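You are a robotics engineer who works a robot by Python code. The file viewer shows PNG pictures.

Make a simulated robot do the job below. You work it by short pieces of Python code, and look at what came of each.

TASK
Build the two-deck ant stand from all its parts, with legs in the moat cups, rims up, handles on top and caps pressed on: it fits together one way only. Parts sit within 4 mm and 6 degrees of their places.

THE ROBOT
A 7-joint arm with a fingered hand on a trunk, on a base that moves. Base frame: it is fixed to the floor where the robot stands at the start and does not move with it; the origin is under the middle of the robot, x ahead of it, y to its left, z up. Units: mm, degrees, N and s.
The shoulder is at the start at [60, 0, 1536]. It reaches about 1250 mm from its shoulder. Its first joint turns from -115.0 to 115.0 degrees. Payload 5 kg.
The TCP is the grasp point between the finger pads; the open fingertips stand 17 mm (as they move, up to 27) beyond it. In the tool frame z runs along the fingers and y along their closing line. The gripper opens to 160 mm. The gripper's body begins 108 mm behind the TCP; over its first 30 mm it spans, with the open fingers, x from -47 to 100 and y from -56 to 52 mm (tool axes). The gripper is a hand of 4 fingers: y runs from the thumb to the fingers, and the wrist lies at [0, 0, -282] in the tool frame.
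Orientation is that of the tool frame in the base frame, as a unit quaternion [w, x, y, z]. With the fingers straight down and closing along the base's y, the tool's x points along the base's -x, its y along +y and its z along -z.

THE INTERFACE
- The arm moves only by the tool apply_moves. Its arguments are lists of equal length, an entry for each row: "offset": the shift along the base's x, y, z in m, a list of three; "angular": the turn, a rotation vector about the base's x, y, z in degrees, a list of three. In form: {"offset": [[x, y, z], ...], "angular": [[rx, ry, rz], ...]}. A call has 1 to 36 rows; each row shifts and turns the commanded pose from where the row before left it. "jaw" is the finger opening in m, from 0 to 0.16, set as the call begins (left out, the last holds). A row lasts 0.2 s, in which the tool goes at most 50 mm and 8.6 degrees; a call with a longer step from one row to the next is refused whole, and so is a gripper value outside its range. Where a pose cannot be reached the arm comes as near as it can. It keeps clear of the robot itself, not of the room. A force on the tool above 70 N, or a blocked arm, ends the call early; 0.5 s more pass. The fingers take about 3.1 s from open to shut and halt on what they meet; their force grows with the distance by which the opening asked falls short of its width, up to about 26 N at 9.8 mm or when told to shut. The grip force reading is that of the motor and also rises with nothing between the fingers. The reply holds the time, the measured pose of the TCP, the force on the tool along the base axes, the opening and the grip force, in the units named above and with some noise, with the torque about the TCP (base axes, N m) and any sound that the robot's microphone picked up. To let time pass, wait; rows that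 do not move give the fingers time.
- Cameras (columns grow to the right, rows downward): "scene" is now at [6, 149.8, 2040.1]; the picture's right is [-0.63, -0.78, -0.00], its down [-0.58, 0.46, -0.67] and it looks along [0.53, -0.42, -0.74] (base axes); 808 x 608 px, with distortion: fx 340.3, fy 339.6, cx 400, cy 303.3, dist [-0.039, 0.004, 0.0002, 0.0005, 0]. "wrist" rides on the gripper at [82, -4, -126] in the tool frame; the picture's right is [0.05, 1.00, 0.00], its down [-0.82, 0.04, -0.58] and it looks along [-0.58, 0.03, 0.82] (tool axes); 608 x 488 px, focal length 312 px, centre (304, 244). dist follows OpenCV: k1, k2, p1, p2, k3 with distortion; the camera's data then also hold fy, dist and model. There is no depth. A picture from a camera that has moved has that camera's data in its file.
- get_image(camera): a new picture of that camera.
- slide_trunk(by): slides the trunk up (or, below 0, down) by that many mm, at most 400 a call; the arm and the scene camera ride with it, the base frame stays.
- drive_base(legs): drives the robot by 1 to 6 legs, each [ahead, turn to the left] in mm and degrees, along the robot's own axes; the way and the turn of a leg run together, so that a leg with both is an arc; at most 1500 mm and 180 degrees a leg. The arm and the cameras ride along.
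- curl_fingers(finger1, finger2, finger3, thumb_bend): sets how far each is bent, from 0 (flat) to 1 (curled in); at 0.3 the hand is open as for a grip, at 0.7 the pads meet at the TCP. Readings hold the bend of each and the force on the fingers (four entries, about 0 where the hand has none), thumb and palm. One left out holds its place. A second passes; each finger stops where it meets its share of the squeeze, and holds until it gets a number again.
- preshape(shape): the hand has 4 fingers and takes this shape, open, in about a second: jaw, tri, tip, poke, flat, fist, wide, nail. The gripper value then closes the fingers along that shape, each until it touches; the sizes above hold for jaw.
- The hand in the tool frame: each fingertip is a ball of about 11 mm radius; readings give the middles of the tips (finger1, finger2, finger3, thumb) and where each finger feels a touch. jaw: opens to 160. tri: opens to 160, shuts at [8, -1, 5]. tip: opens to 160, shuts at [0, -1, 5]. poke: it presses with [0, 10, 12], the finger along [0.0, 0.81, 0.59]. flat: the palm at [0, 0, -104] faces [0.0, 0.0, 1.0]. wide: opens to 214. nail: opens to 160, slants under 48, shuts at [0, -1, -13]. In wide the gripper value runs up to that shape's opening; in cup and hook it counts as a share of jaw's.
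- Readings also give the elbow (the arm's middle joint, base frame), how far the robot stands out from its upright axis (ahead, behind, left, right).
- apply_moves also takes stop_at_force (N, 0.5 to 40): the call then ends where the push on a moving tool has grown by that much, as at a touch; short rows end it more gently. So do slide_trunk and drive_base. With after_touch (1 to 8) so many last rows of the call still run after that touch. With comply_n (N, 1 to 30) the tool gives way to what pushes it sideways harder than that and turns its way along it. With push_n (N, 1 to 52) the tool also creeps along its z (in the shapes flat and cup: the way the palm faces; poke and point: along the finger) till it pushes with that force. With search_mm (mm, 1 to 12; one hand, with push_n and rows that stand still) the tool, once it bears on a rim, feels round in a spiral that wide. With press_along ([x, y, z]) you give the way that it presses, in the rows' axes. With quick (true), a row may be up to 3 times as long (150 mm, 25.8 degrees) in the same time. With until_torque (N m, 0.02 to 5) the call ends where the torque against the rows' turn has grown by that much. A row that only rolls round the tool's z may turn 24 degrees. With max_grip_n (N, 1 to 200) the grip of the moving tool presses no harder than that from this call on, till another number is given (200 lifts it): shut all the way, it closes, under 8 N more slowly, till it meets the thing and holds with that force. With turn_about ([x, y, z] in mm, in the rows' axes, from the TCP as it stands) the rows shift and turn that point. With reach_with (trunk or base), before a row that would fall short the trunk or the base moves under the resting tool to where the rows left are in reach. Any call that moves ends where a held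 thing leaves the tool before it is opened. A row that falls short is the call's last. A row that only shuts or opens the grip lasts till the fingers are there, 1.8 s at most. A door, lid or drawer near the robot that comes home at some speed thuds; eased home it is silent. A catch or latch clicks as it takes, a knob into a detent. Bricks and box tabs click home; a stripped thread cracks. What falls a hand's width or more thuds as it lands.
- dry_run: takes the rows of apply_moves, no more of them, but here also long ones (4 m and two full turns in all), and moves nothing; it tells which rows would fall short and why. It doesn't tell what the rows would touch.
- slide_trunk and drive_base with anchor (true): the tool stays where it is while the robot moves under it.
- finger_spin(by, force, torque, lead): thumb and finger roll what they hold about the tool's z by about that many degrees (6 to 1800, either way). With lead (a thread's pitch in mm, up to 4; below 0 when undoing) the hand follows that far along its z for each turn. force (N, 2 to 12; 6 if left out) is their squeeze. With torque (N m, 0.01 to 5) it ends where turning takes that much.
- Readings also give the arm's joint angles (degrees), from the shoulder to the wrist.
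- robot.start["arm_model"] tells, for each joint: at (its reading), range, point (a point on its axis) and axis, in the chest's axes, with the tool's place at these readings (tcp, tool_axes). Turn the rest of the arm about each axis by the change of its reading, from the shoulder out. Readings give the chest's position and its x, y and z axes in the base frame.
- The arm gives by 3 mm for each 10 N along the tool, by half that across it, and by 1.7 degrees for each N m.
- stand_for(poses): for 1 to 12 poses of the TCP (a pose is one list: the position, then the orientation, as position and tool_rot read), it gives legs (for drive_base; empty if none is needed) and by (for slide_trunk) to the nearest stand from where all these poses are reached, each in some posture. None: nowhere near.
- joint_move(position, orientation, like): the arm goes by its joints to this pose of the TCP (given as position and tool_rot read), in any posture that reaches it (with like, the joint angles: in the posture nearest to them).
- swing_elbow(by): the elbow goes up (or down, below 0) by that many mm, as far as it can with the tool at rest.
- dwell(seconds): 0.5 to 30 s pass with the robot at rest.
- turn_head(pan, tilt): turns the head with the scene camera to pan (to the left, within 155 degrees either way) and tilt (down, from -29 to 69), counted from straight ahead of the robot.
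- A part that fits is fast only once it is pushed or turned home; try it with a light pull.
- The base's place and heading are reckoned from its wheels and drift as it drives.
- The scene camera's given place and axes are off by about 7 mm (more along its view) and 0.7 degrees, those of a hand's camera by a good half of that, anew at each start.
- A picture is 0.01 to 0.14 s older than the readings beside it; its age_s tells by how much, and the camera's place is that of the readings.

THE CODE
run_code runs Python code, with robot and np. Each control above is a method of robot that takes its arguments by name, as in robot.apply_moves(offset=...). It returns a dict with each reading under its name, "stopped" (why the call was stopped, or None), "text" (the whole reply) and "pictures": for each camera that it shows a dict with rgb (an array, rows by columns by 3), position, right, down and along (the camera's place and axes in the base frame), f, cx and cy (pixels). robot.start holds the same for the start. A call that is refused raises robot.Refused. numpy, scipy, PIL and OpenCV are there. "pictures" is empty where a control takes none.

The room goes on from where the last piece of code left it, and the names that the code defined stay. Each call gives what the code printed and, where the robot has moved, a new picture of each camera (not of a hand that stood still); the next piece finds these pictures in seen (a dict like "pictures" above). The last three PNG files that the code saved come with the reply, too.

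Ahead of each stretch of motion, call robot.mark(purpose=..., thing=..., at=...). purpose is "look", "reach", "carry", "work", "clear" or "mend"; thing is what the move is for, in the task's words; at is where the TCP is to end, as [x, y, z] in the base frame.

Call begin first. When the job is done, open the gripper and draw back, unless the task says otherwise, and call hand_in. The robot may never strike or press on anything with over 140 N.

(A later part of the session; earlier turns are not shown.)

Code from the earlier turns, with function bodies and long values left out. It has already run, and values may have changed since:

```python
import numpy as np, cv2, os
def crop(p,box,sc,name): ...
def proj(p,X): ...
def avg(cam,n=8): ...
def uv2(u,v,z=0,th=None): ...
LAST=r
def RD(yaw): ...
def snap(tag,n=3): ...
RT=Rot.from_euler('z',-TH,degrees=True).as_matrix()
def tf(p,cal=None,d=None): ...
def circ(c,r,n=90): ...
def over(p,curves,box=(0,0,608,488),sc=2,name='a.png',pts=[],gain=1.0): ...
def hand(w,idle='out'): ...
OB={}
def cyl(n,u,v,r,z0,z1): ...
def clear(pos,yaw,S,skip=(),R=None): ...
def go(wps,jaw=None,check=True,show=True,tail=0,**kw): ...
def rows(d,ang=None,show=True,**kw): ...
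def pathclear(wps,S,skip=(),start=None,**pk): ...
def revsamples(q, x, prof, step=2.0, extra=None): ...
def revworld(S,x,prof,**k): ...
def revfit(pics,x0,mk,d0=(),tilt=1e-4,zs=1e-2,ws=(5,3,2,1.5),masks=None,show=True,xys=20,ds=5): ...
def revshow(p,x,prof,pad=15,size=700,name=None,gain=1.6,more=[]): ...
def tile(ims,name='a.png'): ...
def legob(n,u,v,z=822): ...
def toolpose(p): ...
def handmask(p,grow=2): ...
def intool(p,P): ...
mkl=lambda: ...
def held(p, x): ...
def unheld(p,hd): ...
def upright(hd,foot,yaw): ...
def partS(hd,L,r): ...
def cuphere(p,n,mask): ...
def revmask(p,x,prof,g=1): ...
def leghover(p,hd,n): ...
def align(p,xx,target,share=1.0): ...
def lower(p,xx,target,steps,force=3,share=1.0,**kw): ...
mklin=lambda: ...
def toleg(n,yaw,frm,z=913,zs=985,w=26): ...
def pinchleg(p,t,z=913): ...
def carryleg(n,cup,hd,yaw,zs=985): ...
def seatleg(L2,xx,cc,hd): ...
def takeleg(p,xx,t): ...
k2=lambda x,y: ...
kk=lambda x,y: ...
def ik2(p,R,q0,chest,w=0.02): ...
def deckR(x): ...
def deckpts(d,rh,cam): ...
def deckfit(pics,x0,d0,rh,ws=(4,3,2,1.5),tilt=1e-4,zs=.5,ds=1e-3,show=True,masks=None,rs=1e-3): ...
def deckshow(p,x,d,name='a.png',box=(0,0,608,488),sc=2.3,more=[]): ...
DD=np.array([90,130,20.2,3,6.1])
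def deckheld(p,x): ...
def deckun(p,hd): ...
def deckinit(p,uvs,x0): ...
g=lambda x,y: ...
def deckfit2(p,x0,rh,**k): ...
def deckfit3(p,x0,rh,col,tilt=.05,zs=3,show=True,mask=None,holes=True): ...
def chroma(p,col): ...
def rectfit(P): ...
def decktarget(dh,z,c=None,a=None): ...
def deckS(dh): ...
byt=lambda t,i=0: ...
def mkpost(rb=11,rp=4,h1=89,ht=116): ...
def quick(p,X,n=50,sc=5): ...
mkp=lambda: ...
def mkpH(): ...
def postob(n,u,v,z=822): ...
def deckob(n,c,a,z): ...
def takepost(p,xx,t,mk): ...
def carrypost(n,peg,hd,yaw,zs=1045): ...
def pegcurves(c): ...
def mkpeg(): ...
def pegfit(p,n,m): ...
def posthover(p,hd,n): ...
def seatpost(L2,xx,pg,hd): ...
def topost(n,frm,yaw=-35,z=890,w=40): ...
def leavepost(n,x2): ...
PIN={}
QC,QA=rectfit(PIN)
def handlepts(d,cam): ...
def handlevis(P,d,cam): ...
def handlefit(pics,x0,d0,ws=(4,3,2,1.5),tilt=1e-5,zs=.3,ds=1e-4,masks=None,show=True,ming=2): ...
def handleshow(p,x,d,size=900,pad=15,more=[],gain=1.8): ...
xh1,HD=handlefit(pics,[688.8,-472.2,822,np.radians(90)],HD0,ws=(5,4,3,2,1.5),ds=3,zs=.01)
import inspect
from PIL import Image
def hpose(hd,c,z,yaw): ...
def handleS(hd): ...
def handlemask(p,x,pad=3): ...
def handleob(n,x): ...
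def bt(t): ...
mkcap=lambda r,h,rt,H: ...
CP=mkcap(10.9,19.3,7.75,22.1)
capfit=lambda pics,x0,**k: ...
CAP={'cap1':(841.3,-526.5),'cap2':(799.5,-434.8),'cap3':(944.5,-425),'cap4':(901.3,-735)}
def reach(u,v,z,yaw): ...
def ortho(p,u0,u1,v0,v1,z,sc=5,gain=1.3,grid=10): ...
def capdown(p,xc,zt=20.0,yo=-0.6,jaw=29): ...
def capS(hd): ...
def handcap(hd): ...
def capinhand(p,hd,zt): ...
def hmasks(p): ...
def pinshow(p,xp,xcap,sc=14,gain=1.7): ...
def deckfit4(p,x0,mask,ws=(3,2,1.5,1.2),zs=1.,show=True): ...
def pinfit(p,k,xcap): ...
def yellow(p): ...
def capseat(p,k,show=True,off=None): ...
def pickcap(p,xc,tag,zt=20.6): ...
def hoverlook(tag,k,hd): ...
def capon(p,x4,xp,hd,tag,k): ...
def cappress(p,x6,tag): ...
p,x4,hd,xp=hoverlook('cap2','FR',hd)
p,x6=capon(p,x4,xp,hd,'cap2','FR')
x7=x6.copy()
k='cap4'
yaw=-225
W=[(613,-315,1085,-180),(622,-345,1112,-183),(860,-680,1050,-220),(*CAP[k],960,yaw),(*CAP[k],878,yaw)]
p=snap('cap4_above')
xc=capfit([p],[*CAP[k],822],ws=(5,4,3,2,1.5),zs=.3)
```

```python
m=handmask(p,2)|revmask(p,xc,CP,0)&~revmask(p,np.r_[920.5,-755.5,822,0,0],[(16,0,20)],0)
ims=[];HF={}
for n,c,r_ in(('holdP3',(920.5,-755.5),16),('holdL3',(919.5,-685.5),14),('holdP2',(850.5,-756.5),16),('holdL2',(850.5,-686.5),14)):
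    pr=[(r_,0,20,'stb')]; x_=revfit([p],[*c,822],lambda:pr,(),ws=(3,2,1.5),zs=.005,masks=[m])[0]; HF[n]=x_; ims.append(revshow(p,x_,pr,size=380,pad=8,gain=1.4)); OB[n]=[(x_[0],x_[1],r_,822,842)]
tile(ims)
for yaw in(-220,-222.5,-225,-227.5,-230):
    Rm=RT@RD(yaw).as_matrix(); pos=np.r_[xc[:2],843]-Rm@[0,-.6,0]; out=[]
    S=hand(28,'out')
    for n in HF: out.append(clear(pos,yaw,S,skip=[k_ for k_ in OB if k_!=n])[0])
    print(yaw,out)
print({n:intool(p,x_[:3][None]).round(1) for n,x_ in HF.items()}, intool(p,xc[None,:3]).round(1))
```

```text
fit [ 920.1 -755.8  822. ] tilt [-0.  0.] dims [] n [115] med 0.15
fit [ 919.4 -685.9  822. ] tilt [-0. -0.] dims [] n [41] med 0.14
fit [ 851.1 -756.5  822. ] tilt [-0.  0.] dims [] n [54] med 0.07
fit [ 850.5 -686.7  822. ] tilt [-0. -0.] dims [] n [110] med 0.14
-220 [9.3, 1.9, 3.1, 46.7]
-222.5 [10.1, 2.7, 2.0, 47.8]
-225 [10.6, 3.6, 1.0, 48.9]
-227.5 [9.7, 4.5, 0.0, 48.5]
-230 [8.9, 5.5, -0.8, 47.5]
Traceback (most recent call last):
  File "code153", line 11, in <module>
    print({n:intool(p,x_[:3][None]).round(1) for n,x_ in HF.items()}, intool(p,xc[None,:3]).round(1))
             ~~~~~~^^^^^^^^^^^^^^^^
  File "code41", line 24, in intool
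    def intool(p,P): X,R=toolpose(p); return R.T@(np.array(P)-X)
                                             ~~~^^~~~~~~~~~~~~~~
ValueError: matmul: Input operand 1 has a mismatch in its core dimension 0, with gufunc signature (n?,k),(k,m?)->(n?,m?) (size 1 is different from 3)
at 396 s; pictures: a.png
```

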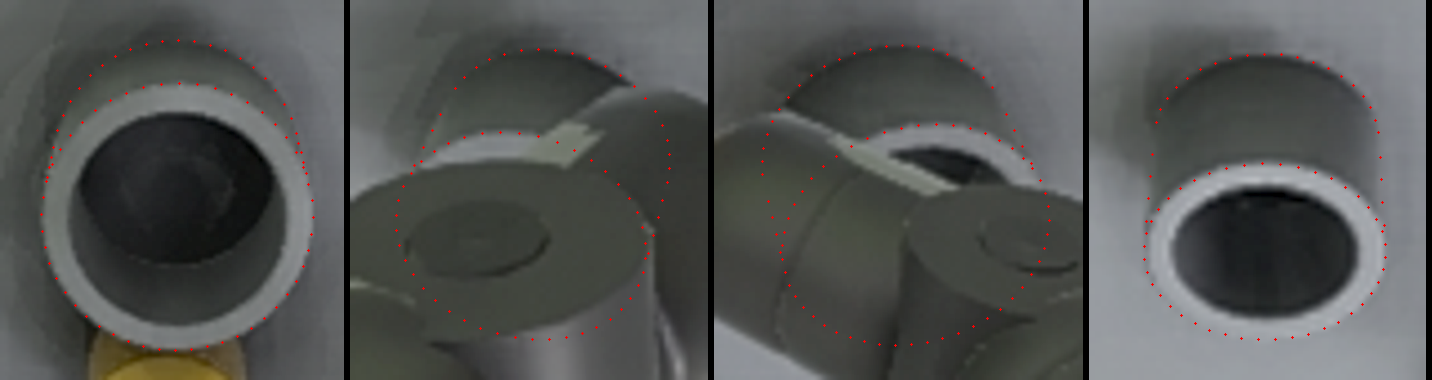

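```python
X,R=toolpose(p); D=xc[:3]-R@np.array([-1.0,0.0,20.8])-X; print(D.round(2))
r=rows([[D[0]*.7,D[1]*.7,-9],[D[0]*.3,D[1]*.3,-10]],jaw=26,show=False)
rem=D[2]+19
r=rows([[0,0,rem*f] for f in(.28,.27,.2,.15,.1)],stop_at_force=2.5)
p=snap('cap4_pre'); mk4=handmask(p,1)|revmask(p,HF['holdP3'],[(16,0,20)],1); x2=capfit([p],xc[:3],ws=(3,2,1.5),zs=.5,masks=[mk4]); e=held(p,x2)[0]; print('in tool',e.round(2))
tile([revshow(p,x2,CP,size=800,pad=60,gain=1.3)])
```

```text
[ -0.12  -0.93 -37.35]
t 399.0 uvz [ 901.6 -735.9  843.8] yaw 134.9 tilt 0.0 F [-0.5  0.1  1.9] M [ 0.04 -0.02 -0.01] w 25.3 g 0.0 ff [0.0, 0.1, 0.0, 0.1, 1.2, 0.0] stop stopped in row 5: the force on the tool changed by as much as was asked; the commanded pose now lies on the row's line, as far along as the tool got
   q [24.0, 80.9, -19.2, 58.8, 27.6, 44.3, 89.2] tips [[29.9, 120.7, -11.1], [-0.1, 23.1, 5.9], [-30.1, 123.8, -15.8], [-0.6, -25.4, 4.2]]
    touch [None, None, None, [2.3, -29.0, 18.4]]
    joints allow a turn about the tool's z of [90.0, -300.0]
    stopped in row 5 the force on the tool changed by as much as was asked; the commanded pose now lies on the row's line, as far along as the tool got
fit [ 901.2 -736.7  823.7] tilt [-0.  0.] dims [] n [97] med 0.16
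in tool [-0.34  0.87 19.99]
at 399 s; pictures: scene, wrist, a.png
```

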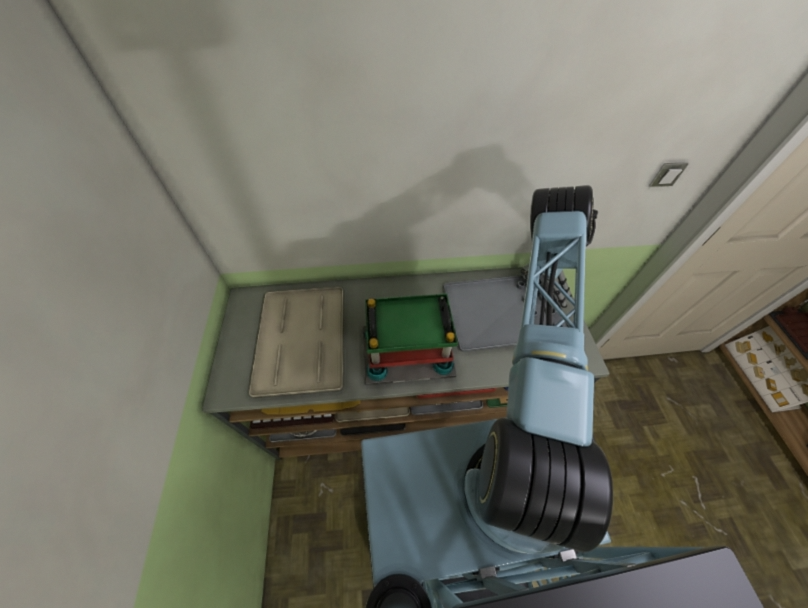

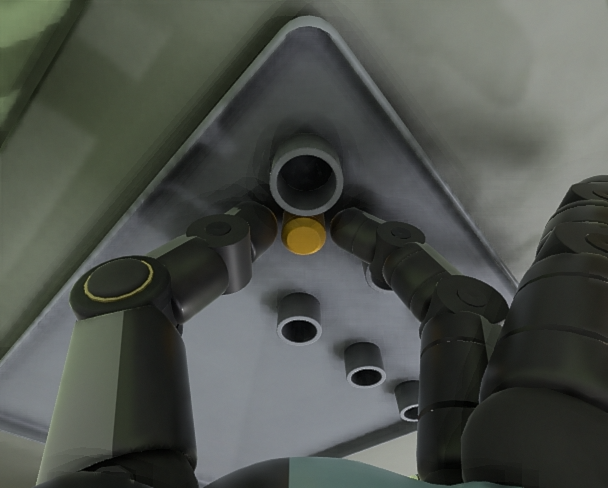

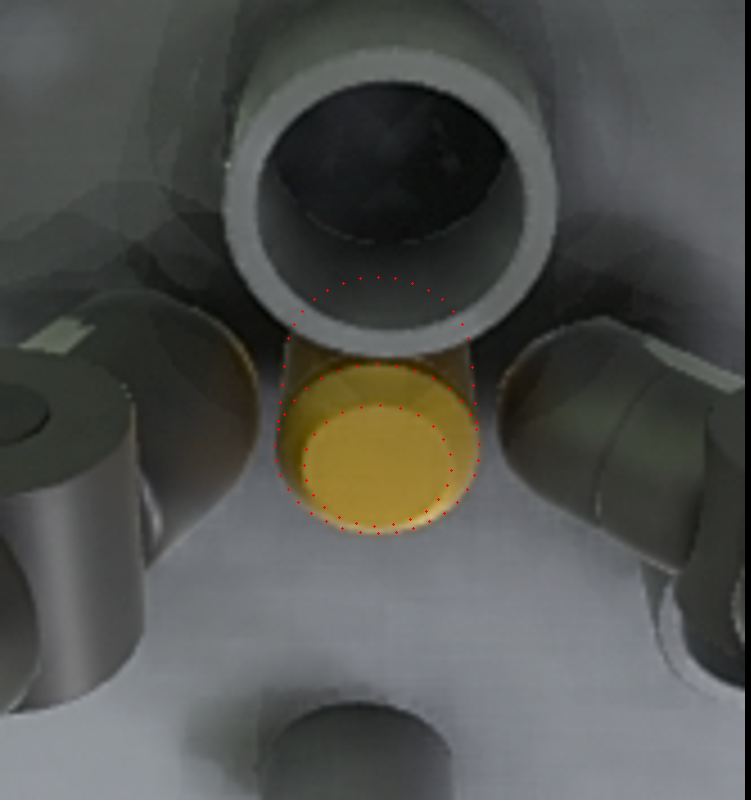

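```python
r=rows([[0,0,0]]*6,jaw=0,max_grip_n=12)
p=snap('cap4_grip')
robot.mark(purpose='carry',thing='cap',at=uv2(*PIN['BR'][:2],1043).tolist())
ff=LAST['finger forces'] if 'finger forces' in LAST else LAST.get('finger_forces'); print(ff)
assert 15<LAST['width']<22
r=rows([[-.4,.4,4],[-.5,.5,8],[-.4,.4,11],[-1,1,14]])
p=snap('cap4_lift'); x3,hd=capinhand(p,(np.array([-.4,0,19.9]),np.array([0,0,-1.])),19.9); print(hd[0].round(2),hd[1].round(3))
tile([revshow(p,x3,CP,size=500,pad=25,gain=1.2)])
OB.pop('cap4',None)
W=[(892,-722,940,-222),(830,-520,1085,-198),(758,-330,1115,-180),(753.2,-316.5,1072,-180)]
pathclear(W,handcap(hd),blend=40)
```

```text
t 401.3 uvz [ 901.7 -735.9  843.6] yaw 134.9 tilt 0.1 F [ 0.4 -0.2  1. ] M [ 0.02 -0.01  0.02] w 18.0 g 5.9 ff [0.0, 4.7, 0.0, 0.1, 5.4, 0.0] stop None
   q [24.0, 80.9, -19.2, 58.8, 27.6, 44.3, 89.3] tips [[29.3, 95.5, 3.4], [-0.2, 19.4, 5.8], [-29.5, 99.5, 3.4], [0.3, -22.5, 3.7]]
    mean force [-0.01, 0.1, 0.59]
    touch [None, [-1.8, 11.7, 5.5], None, [-1.5, -13.6, 5.1]]
    joints allow a turn about the tool's z of [90.0, -300.0]
   meas-cmd [ 0.1 -0.1 -0.2] [-0.07  0.04  0.  ]
[0.0, 4.7, 0.0, 0.1, 5.4, 0.0]
t 402.6 uvz [ 900.1 -734.5  879.4] yaw 134.9 tilt 0.1 F [ 0.2 -0.1  0.2] M [-0.01 -0.01 -0.03] w 17.8 g 5.3 ff [0.1, 4.1, 0.1, 0.1, 4.4, 0.0] stop None
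   q [23.3, 76.9, -19.4, 62.7, 27.4, 44.6, 88.8] tips [[30.1, 96.6, 3.3], [-0.2, 19.4, 5.8], [-29.8, 97.8, 3.2], [0.3, -22.5, 3.7]]
    touch [None, [-2.3, 10.2, 6.5], None, [-0.4, -11.1, 4.1]]
    joints allow a turn about the tool's z of [100.0, -300.0]
   meas-cmd [ 1.5 -0.2 -1.1] [-0.05 -0.02  0.04]
fit [ 900.7 -732.3  859.8] tilt [ 0.1 -1.9] dims [] n [104] med 0.27
[-1.89  0.05 19.9 ] [ 0.03  0.02 -1.  ]
rows 15 clearance (15.1, 'hR', [753.0, -317.0, 1072.0])
at 403 s; pictures: scene, wrist, a.png
```

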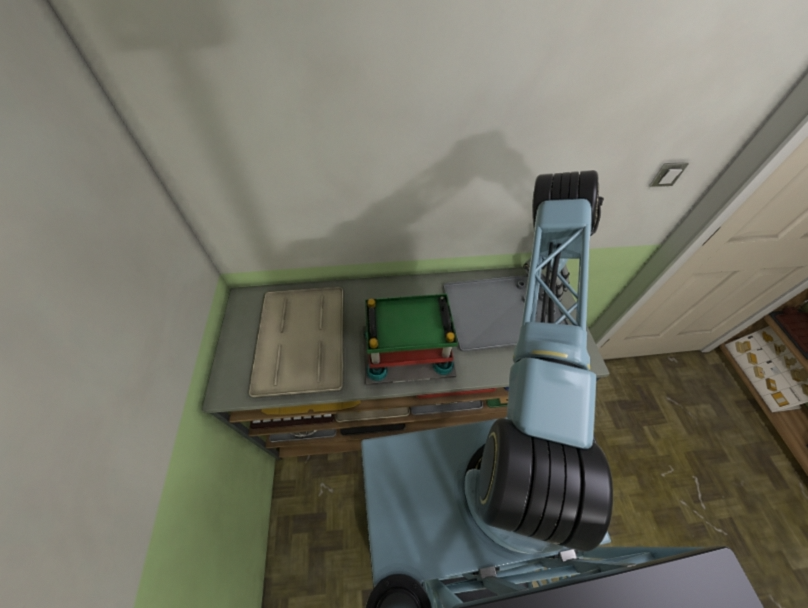

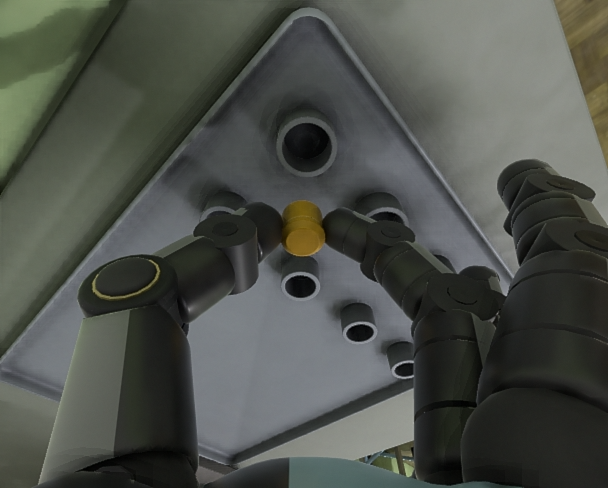

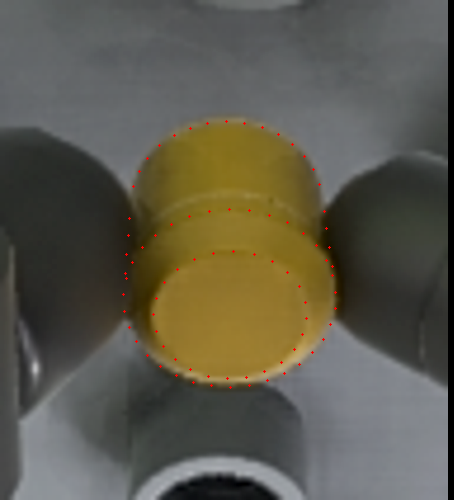

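```python
g=bt('cap4_grip'); l=bt('cap4_lift'); pr=bt('cap4_pre')
tile([over(pp,[],box=(272,190,336,266),sc=8,name=None,gain=1.3) for pp in(pr,g,l)])
for pp in(pr,g,l):
    Y=yellow(pp)[190:266,272:336]; col=Y[:,29:35].mean(1); i=np.where(col>.5*col.max())[0]; print(pp['tag'],i.min()+190,i.max()+190,(col[i.max()-2:i.max()+3]).round(2))
```

```text
cap4_pre 216 253 [1.   1.   0.82 0.47 0.23]
cap4_grip 217 255 [1.   0.97 0.57 0.34 0.08]
cap4_lift 201 256 [0.95 0.59 0.62 0.32 0.05]
at 403 s; pictures: a.png
```

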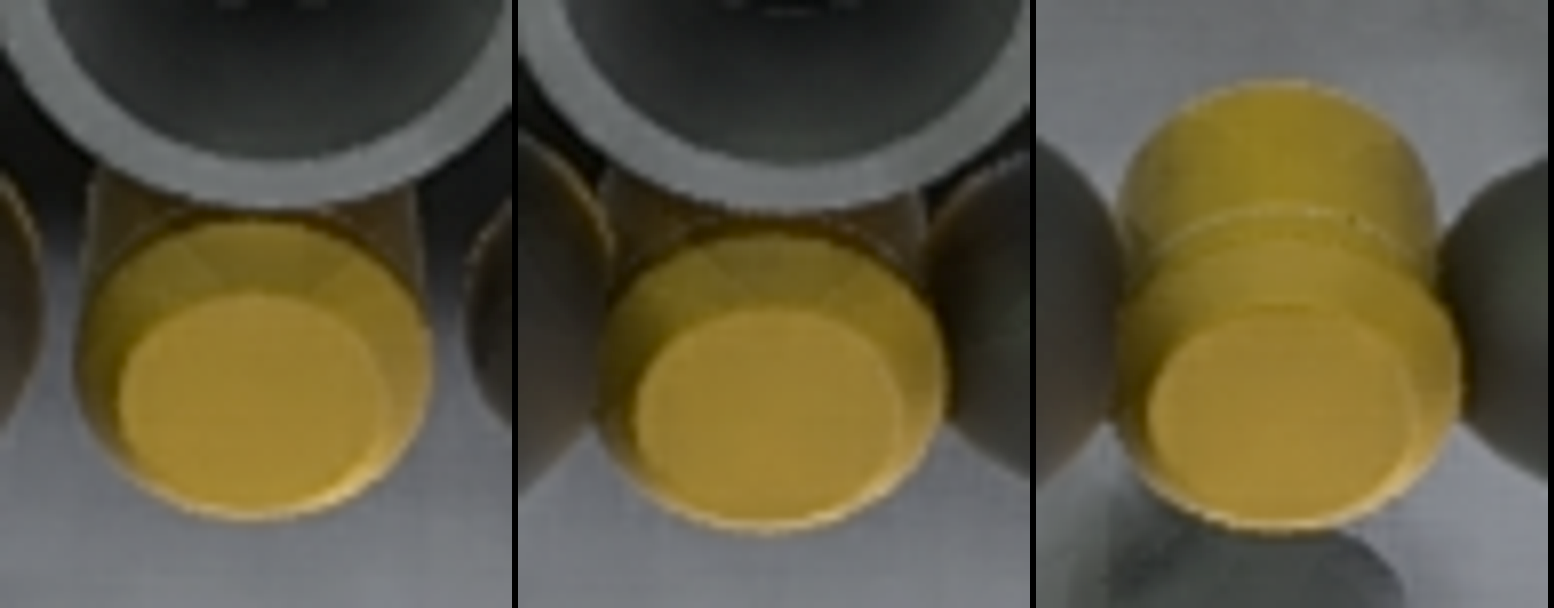

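```python
r=go(W,blend=40,vmax=38,acc=13)
p,x4,hd,xp=hoverlook('cap4','BR',hd)
tile([pinshow(p,xp,x4,sc=11),revshow(p,x4,CP,size=680,pad=15,gain=1.4)])
```

```text
t 406.4 uvz [ 751.  -315.2 1074.6] yaw 179.9 tilt 0.3 F [ 0.6  0.3 -0.2] M [-0.01 -0.    0.  ] w 18.2 g 5.7 ff [0.1, 4.0, 0.1, 0.1, 4.1, 0.1] stop None
   q [-5.9, 38.2, -11.7, 118.5, 17.5, 25.2, 72.6] tips [[30.2, 96.9, 3.7], [-0.2, 19.4, 5.8], [-29.5, 97.8, 4.2], [0.3, -22.5, 3.7]]
    touch [None, [-2.0, 11.3, 5.5], None, [-1.5, -11.0, 4.3]]
    joints allow a turn about the tool's z of [140.0, -320.0]
   meas-cmd [-1.7  0.2  2. ] [ 0.21  0.28 -0.04]
fit [ 750.8 -317.4 1053.5] tilt [-1.6 -2.4] dims [] n [107] med 0.18
[-1.15  0.06 19.9 ] [-0.03  0.04 -1.  ]
deck [ 686.1 -205.9 1003.4] yaw,rx,ry [-1.48  0.03 -0.01] n 142 med 0.16
deck hole [ 753.2 -317.7 1015.4]
fit [ 754.4 -317.5 1015.4] tilt [-0.  0.] dims [] n [28] med 0.15
offset [ 3.7 -0.1] gap 22.1
at 406 s; pictures: scene, wrist, a.png
```

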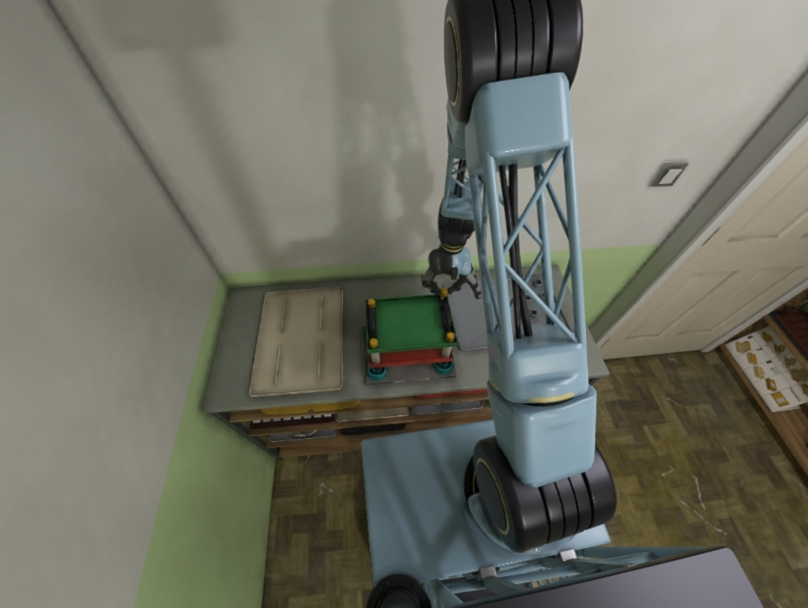

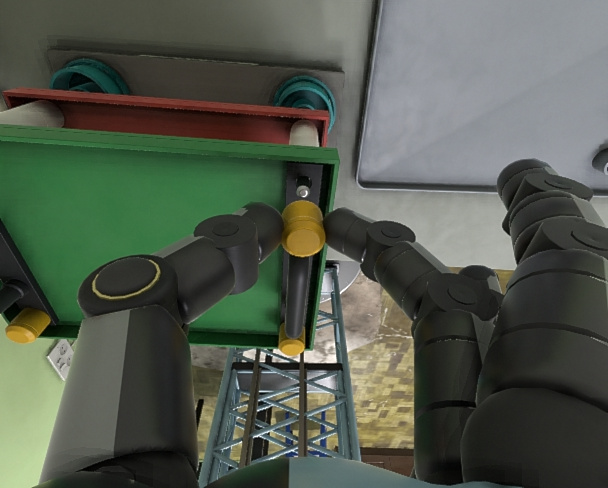

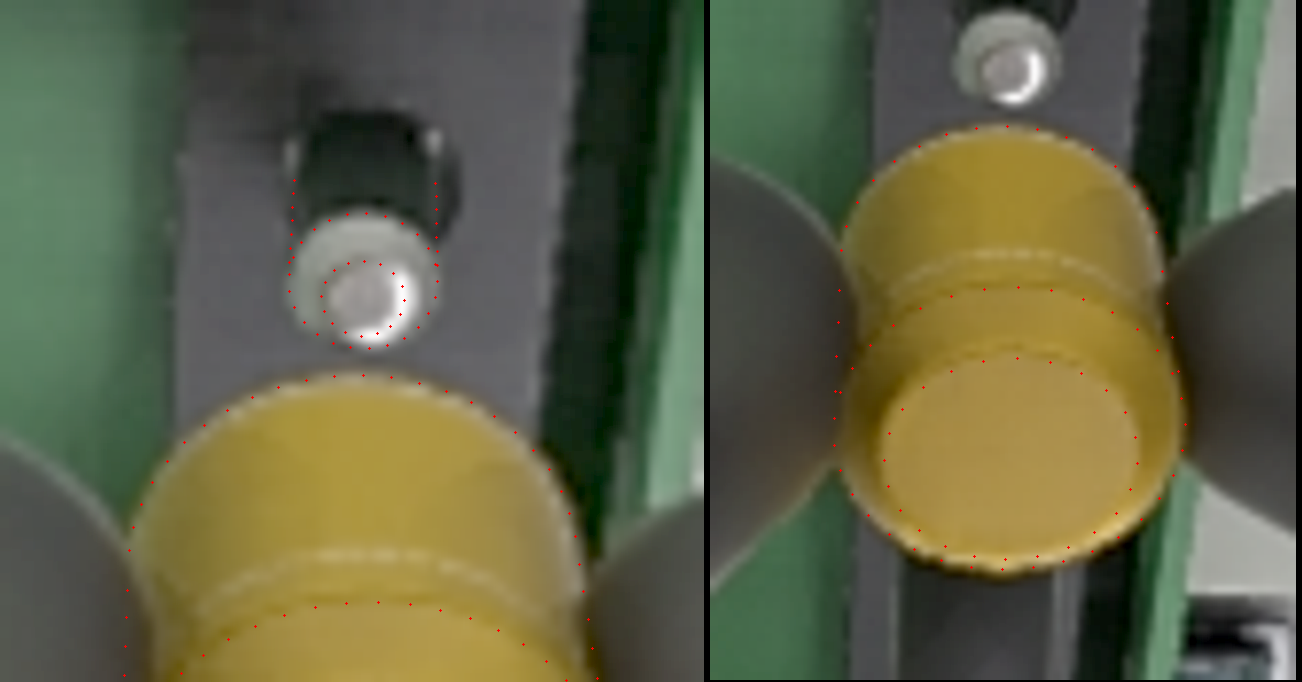

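```python
src=inspect.getsource(capon).replace('force=4','force=2.5'); exec(src)
p,x6=capon(p,x4,xp,hd,'cap4','BR')
```

```text
align [ 4.07  0.46 -0.04] [-1.71  1.12  0.  ]
t 408.8 uvz [ 756.8 -316.  1043.4] yaw 179.8 tilt 2.1 F [-0.   0.3  0.8] M [-0.05  0.02  0.04] w 17.4 g 6.9 ff [0.0, 7.3, 0.0, 0.1, 6.4, 0.0] stop stopped in row 7: the force on the tool changed by as much as was asked; the commanded pose now lies on the row's line, as far along as the tool got
   q [-8.0, 42.0, -13.0, 116.9, 17.0, 23.8, 74.4] tips [[29.5, 95.9, 3.4], [0.5, 18.1, 6.4], [-30.1, 96.9, 4.6], [0.2, -20.8, 4.0]]
    touch [None, [0.2, 12.2, 8.1], None, [-0.3, -11.0, 3.9]]
    joints allow a turn about the tool's z of [140.0, -320.0]
    stopped in row 7 the force on the tool changed by as much as was asked; the commanded pose now lies on the row's line, as far along as the tool got
fit [ 754.4 -316.9 1025.4] tilt [-0.1 -0.4] dims [] n [87] med 0.16
[-1.52 -0.03 19.9 ] [-0.02  0.04 -1.  ]
deck [ 685.5 -205.  1004.7] yaw,rx,ry [-1.58  0.01  0.02] n 126 med 0.16
cap bottom over plate 8.7
at 409 s; pictures: scene, wrist, a.png
```

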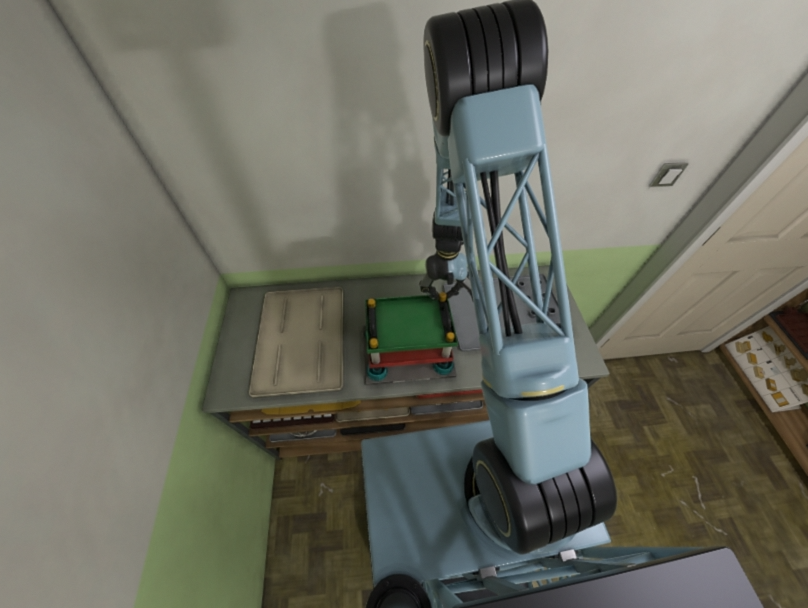

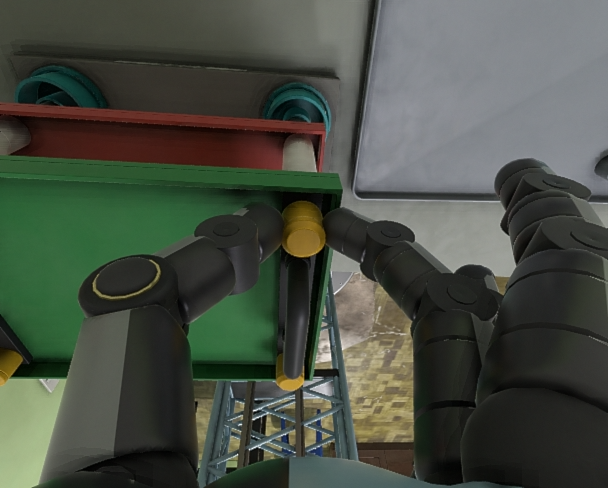

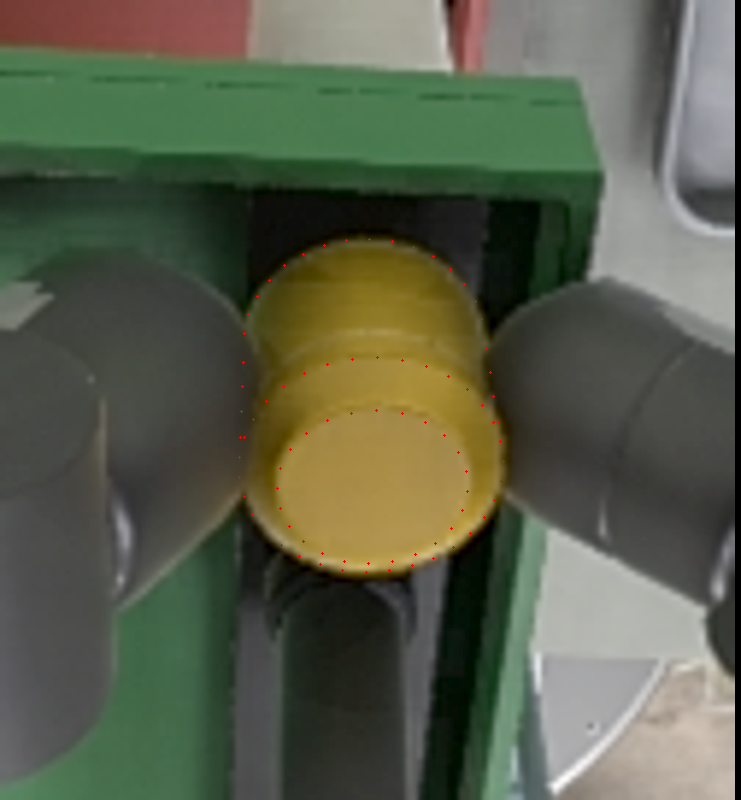

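```python
r=rows([[0,0,0]],jaw=30)
p=snap('cap4_rel'); x6,xd6=capseat(p,'BR'); im0=revshow(p,x6,CP,size=650,pad=30,gain=1.4)
Image.fromarray(im0).save('b.png')
if x6[2]-xd6[2]-12<4.5:
    x7=x6.copy(); x7[0]-=.7
    r=cappress(p,x7,'cap4')
```

```text
t 410.3 uvz [ 756.9 -316.1 1043.1] yaw 179.9 tilt 2.1 F [-0.5  0.1  0.5] M [ 0.02 -0.02 -0.02] w 30.7 g 0.0 ff [0.1, 0.0, 0.1, 0.0, 0.0, 0.0] stop None
   q [-7.9, 42.0, -13.0, 116.9, 17.0, 23.8, 74.3] tips [[29.9, 121.9, -14.0], [0.3, 26.1, 5.6], [-30.2, 121.5, -13.0], [0.0, -28.1, 4.0]]
    mean force [0.07, 0.06, 0.68]
    joints allow a turn about the tool's z of [140.0, -320.0]
   meas-cmd [ 0.1 -0.  -0.3] [0.08 0.1  0.03]
deck [ 685.5 -205.1 1004.6] yaw,rx,ry [-1.55 -0.01  0.03] n 130 med 0.16
fit [ 754.3 -316.8 1018.6] tilt [-0.5 -0.2] dims [] n [125] med 0.15
BR coarse 1.0 cap bottom over plate 2.0 off pin [ 1.3 -0.4] in tool [-1.5 -0.3 26.3]
move [-2.4  1.1 19.8]
t 414.6 uvz [ 753.5 -315.3 1057.7] yaw 179.8 tilt 2.2 F [-2.2 -0.2 19.6] M [-0.14 -0.01 -0.02] w 0.1 g 15.2 ff [0.0, 0.0, 0.0, 0.0, 0.0, 0.0] stop None
   q [-8.6, 40.6, -13.7, 117.5, 16.9, 24.4, 74.6] tips [[30.0, 93.2, 4.8], [-0.1, 6.0, 5.1], [-29.7, 103.5, 1.6], [0.5, -9.7, 4.0]]
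    mean force [-1.2, -0.61, 15.29]
    joints allow a turn about the tool's z of [140.0, -320.0]
    heard snap
heard: snap
at 415 s; pictures: scene, wrist, b.png, a.png
```

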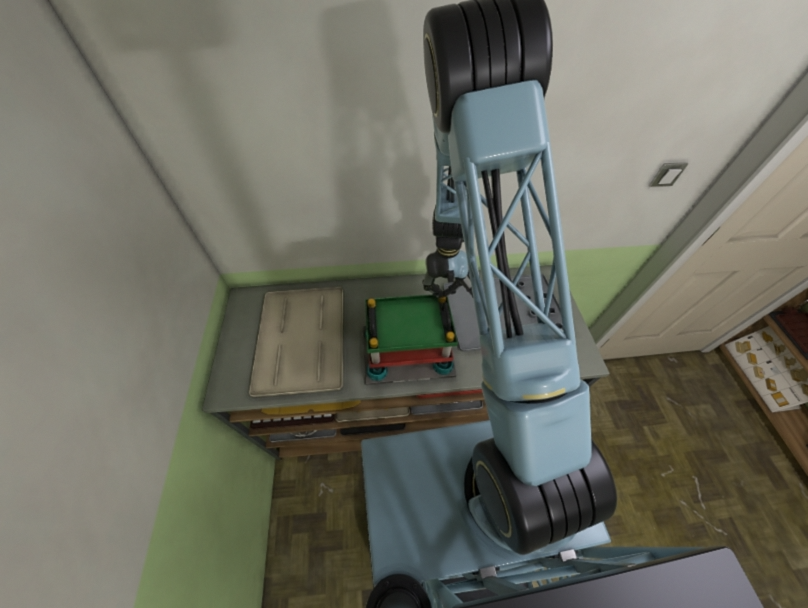

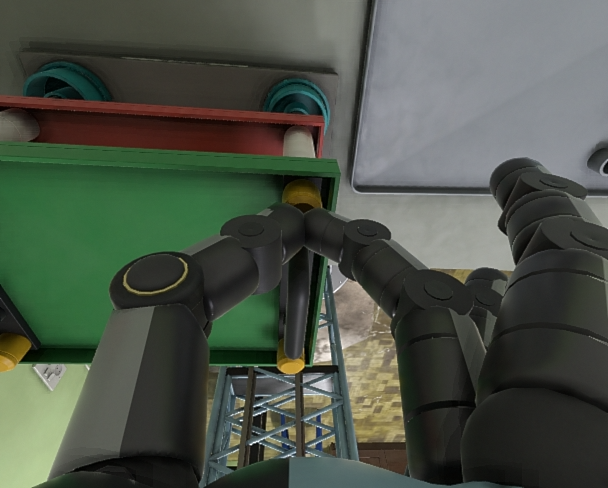

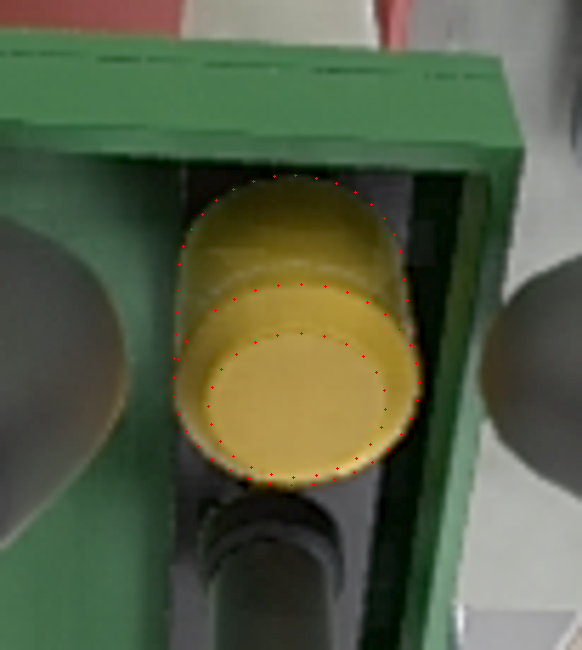

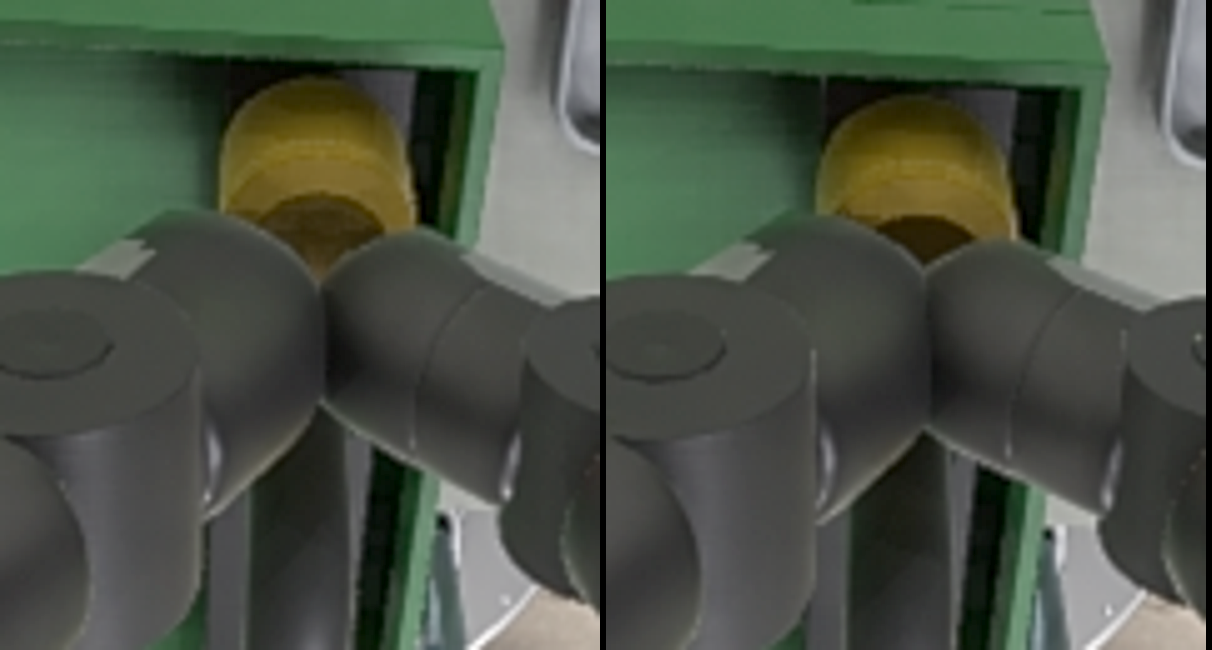

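```python
cyl('capBR',754,-316.6,11,1016,1039)
robot.mark(purpose='clear',thing='ant stand',at=uv2(810,-470,1150).tolist())
r=rows([[0,0,5],[0,0,10]],show=False)
W=[(757,-320,1115,-182),(810,-470,1150,-225)]
pathclear(W,hand(100,'both'),blend=30,skip=('capBR','pinBR'))
r=go(W,jaw=160,blend=30,tail=3)
pf=snap('final'); s=avg('scene')
over(pf,[],box=(60,130,560,488),sc=2.8,name='a.png',gain=1.3)
crop(s,(340,270,490,400),8,'b.png')
```

```text
rows 9 clearance (28.1, 'green', [752.0, -316.0, 1067.0])
t 418.1 uvz [ 811.5 -471.3 1148.9] yaw 135.1 tilt 0.2 F [-0.7 -0.8 -0.5] M [0.02 0.01 0.07] w 159.9 g 0.0 ff [0.0, 0.0, 0.0, 0.0, 0.1, 0.1] stop None
   q [-3.2, 39.2, -27.2, 105.9, 26.2, 41.3, 98.0] tips [[30.1, 123.6, -13.7], [-0.1, 89.8, 7.3], [-30.0, 121.7, -12.7], [0.4, -93.7, 4.3]]
    mean force [-0.33, -0.1, -0.07]
    joints allow a turn about the tool's z of [100.0, -340.0]
   meas-cmd [ 1.5 -1.1 -1.1] [0.2  0.04 0.06]
at 418 s; pictures: scene, wrist, a.png, b.png
```

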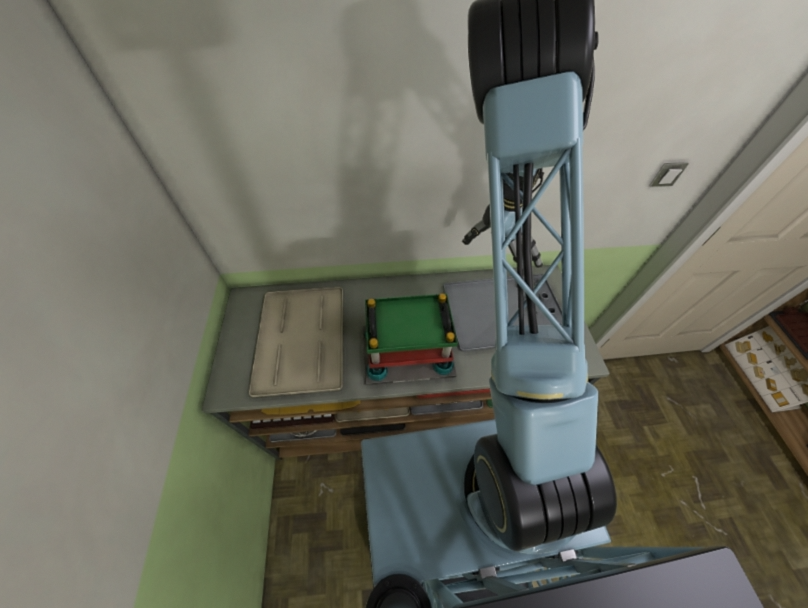

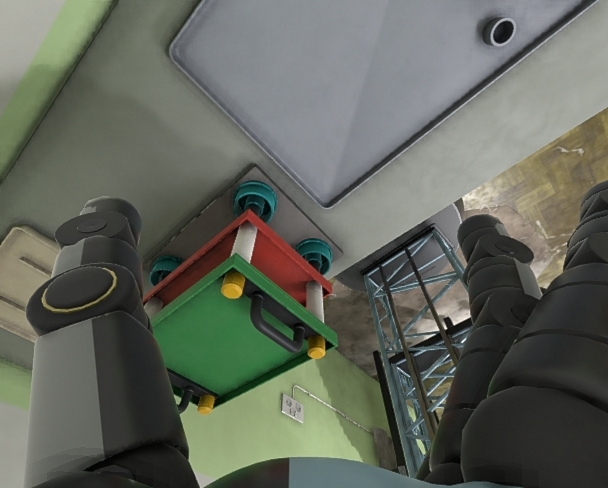

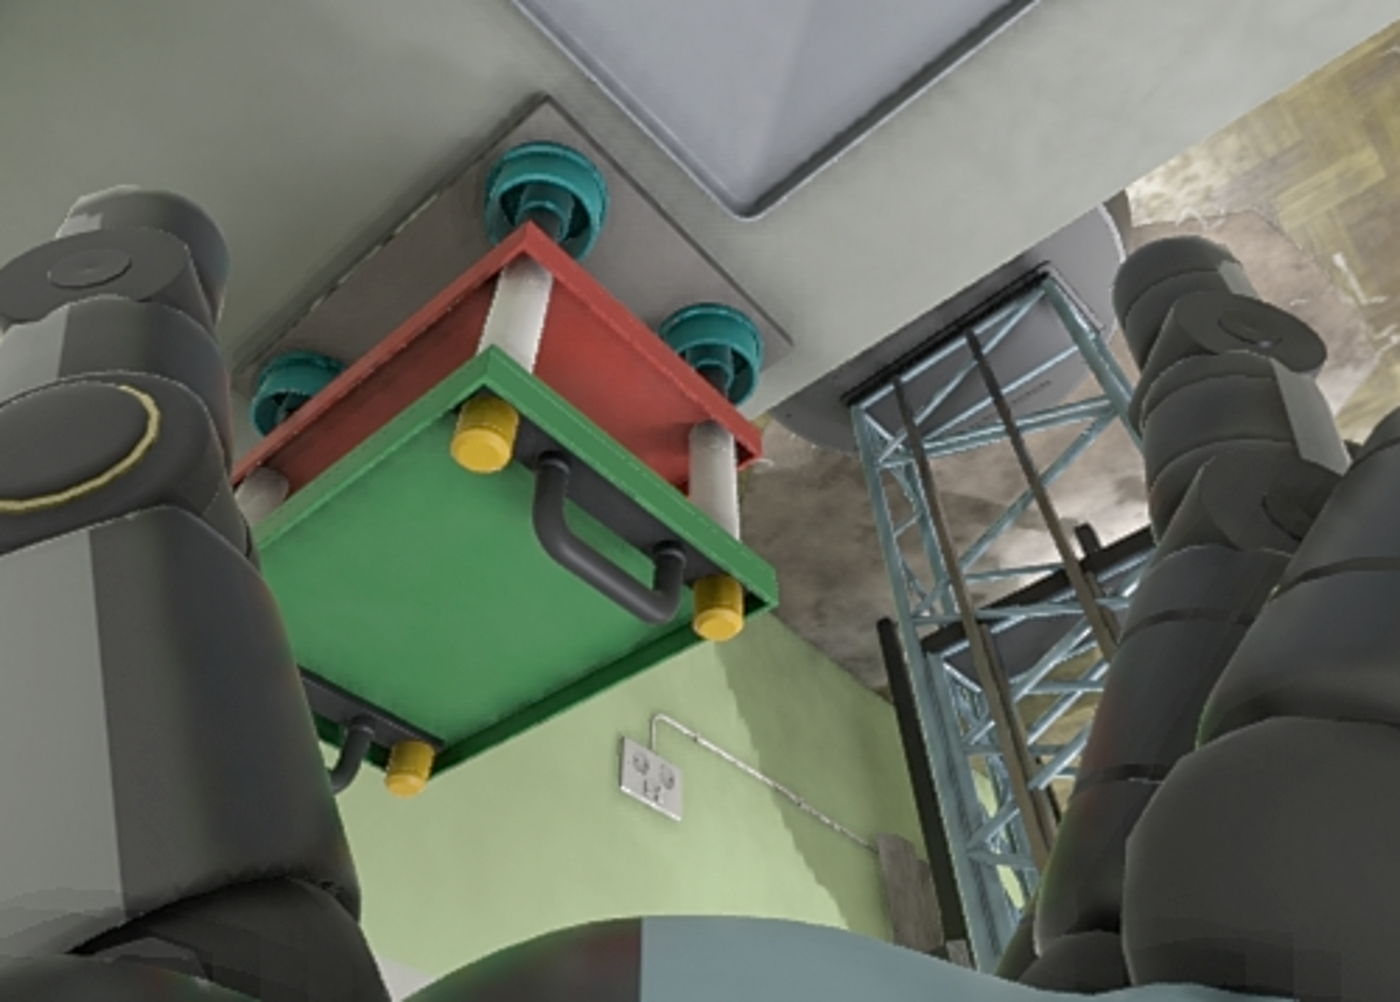

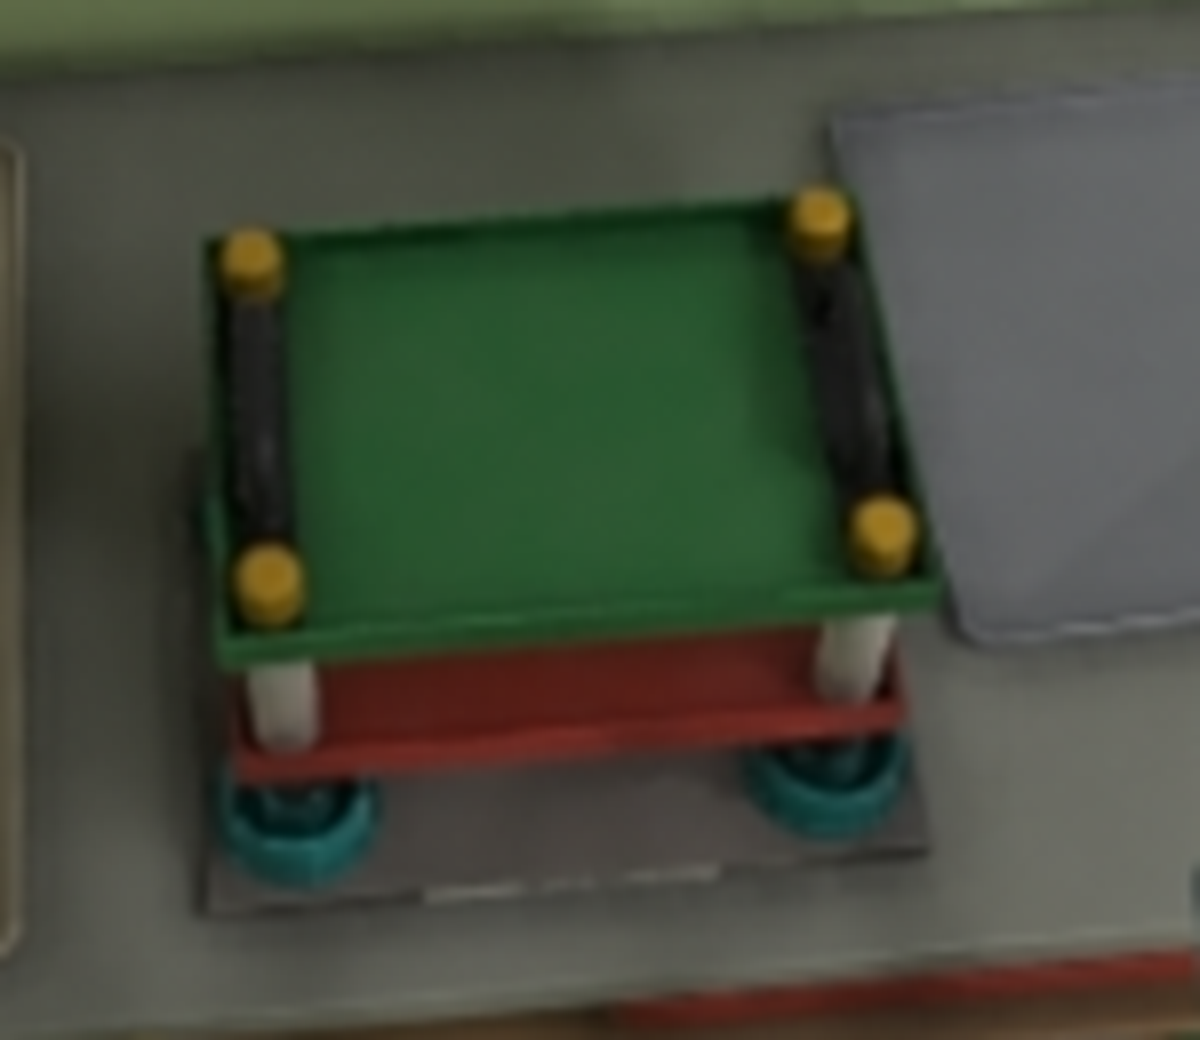

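```python
print({k:np.round(OB[k][0],1).tolist() for k in('cFL','cBL','cFR','cBR')})
cc=np.mean([OB[k][0][:2] for k in('cFL','cBL','cFR','cBR')],0); print('cups centre',cc.round(1))
m=handmask(pf,3)
xg=deckfit4(pf,np.r_[685.3,-205.6,1004.3,np.radians(-1.5),0,0],m|hmasks(pf),ws=(3,2,1.5,1.2),zs=1)
q=tf(pf); G=np.zeros(m.shape,np.uint8); uvg=proj(q,xg[:3]+np.array([(a*90,b*130,z) for a in(-1,1) for b in(-1,1) for z in(0,20)],float)@deckR(xg).T); cv2.fillConvexPoly(G,cv2.convexHull(uvg.round().astype(np.int32)),1)
G=cv2.dilate(G,np.ones((5,5),np.uint8))>0
xr=deckfit4(pf,np.r_[xg[:2],xg[2]-96.7,xg[3],0,0],m|G,ws=(3,2,1.5,1.2),zs=.3)
xh,_=handlefit([pf],np.r_[683,-315.3,xg[2]+6,QA],HD,ws=(3,2,1.5),zs=.5,tilt=.02)
caps=[]
for k in('BR','FR','FL'):
    loc=np.array([-70 if k[0]=='F' else 70,110 if k[1]=='L' else -110,12.]); h=xg[:3]+deckR(xg)@loc
    x=capfit([pf],np.r_[h,0,0],ws=(2.5,2,1.5,1.2),zs=2,xys=.7,tilt=.02,masks=[m],show=False); print(k,'cap minus its place',(x[:3]-h).round(1),'tilt',np.degrees(x[3:]).round(1)); caps.append(revworld(revsamples(q,x,CP,3),x,CP))
cups=[circ((*OB[k][0][:2],OB[k][0][4]),OB[k][0][2],50) for k in('cBL','cFR','cBR')]
Pr,_=deckpts(DD,4.8,None)
im=deckshow(pf,xg,np.r_[DD,4.8],name='a.png',box=(130,160,360,430),sc=4.2,more=caps+cups+[xr[:3]+Pr[:280]@deckR(xr).T])
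s0=robot.start['pictures']['scene']; tile([np.array(Image.fromarray(s0['rgb'])),s['rgb']],'b.png')
```

```text
{'cFL': [619.2, -92.8, 30.0, 834.0, 864.0], 'cBL': [759.6, -95.6, 30.0, 834.0, 864.0], 'cFR': [614.5, -313.0, 30.0, 834.0, 864.0], 'cBR': [755.1, -316.3, 30.0, 834.0, 864.0]}
cups centre [ 687.1 -204.4]
deck [ 685.6 -205.  1002.9] yaw,rx,ry [-1.56  0.01 -0.01] n 132 med 0.28
deck [ 685.6 -204.2  906.2] yaw,rx,ry [-1.62 -0.01  0.01] n 150 med 0.09
handle [ 682.9 -314.3 1008.9] yaw,rx,ry [-1.27 -1.14  0.04] dims [83.  10.9  6.   5.1 35.5 42.   6.5] n [188] med 0.22
BR cap minus its place [ 3.9 -4.4  6.4] tilt [-0.2  0.1]
FR cap minus its place [0.1 0.1 1.5] tilt [2.5 0. ]
FL cap minus its place [-0.   1.5  0.1] tilt [-0.1 -0. ]
at 418 s; pictures: a.png, b.png
```

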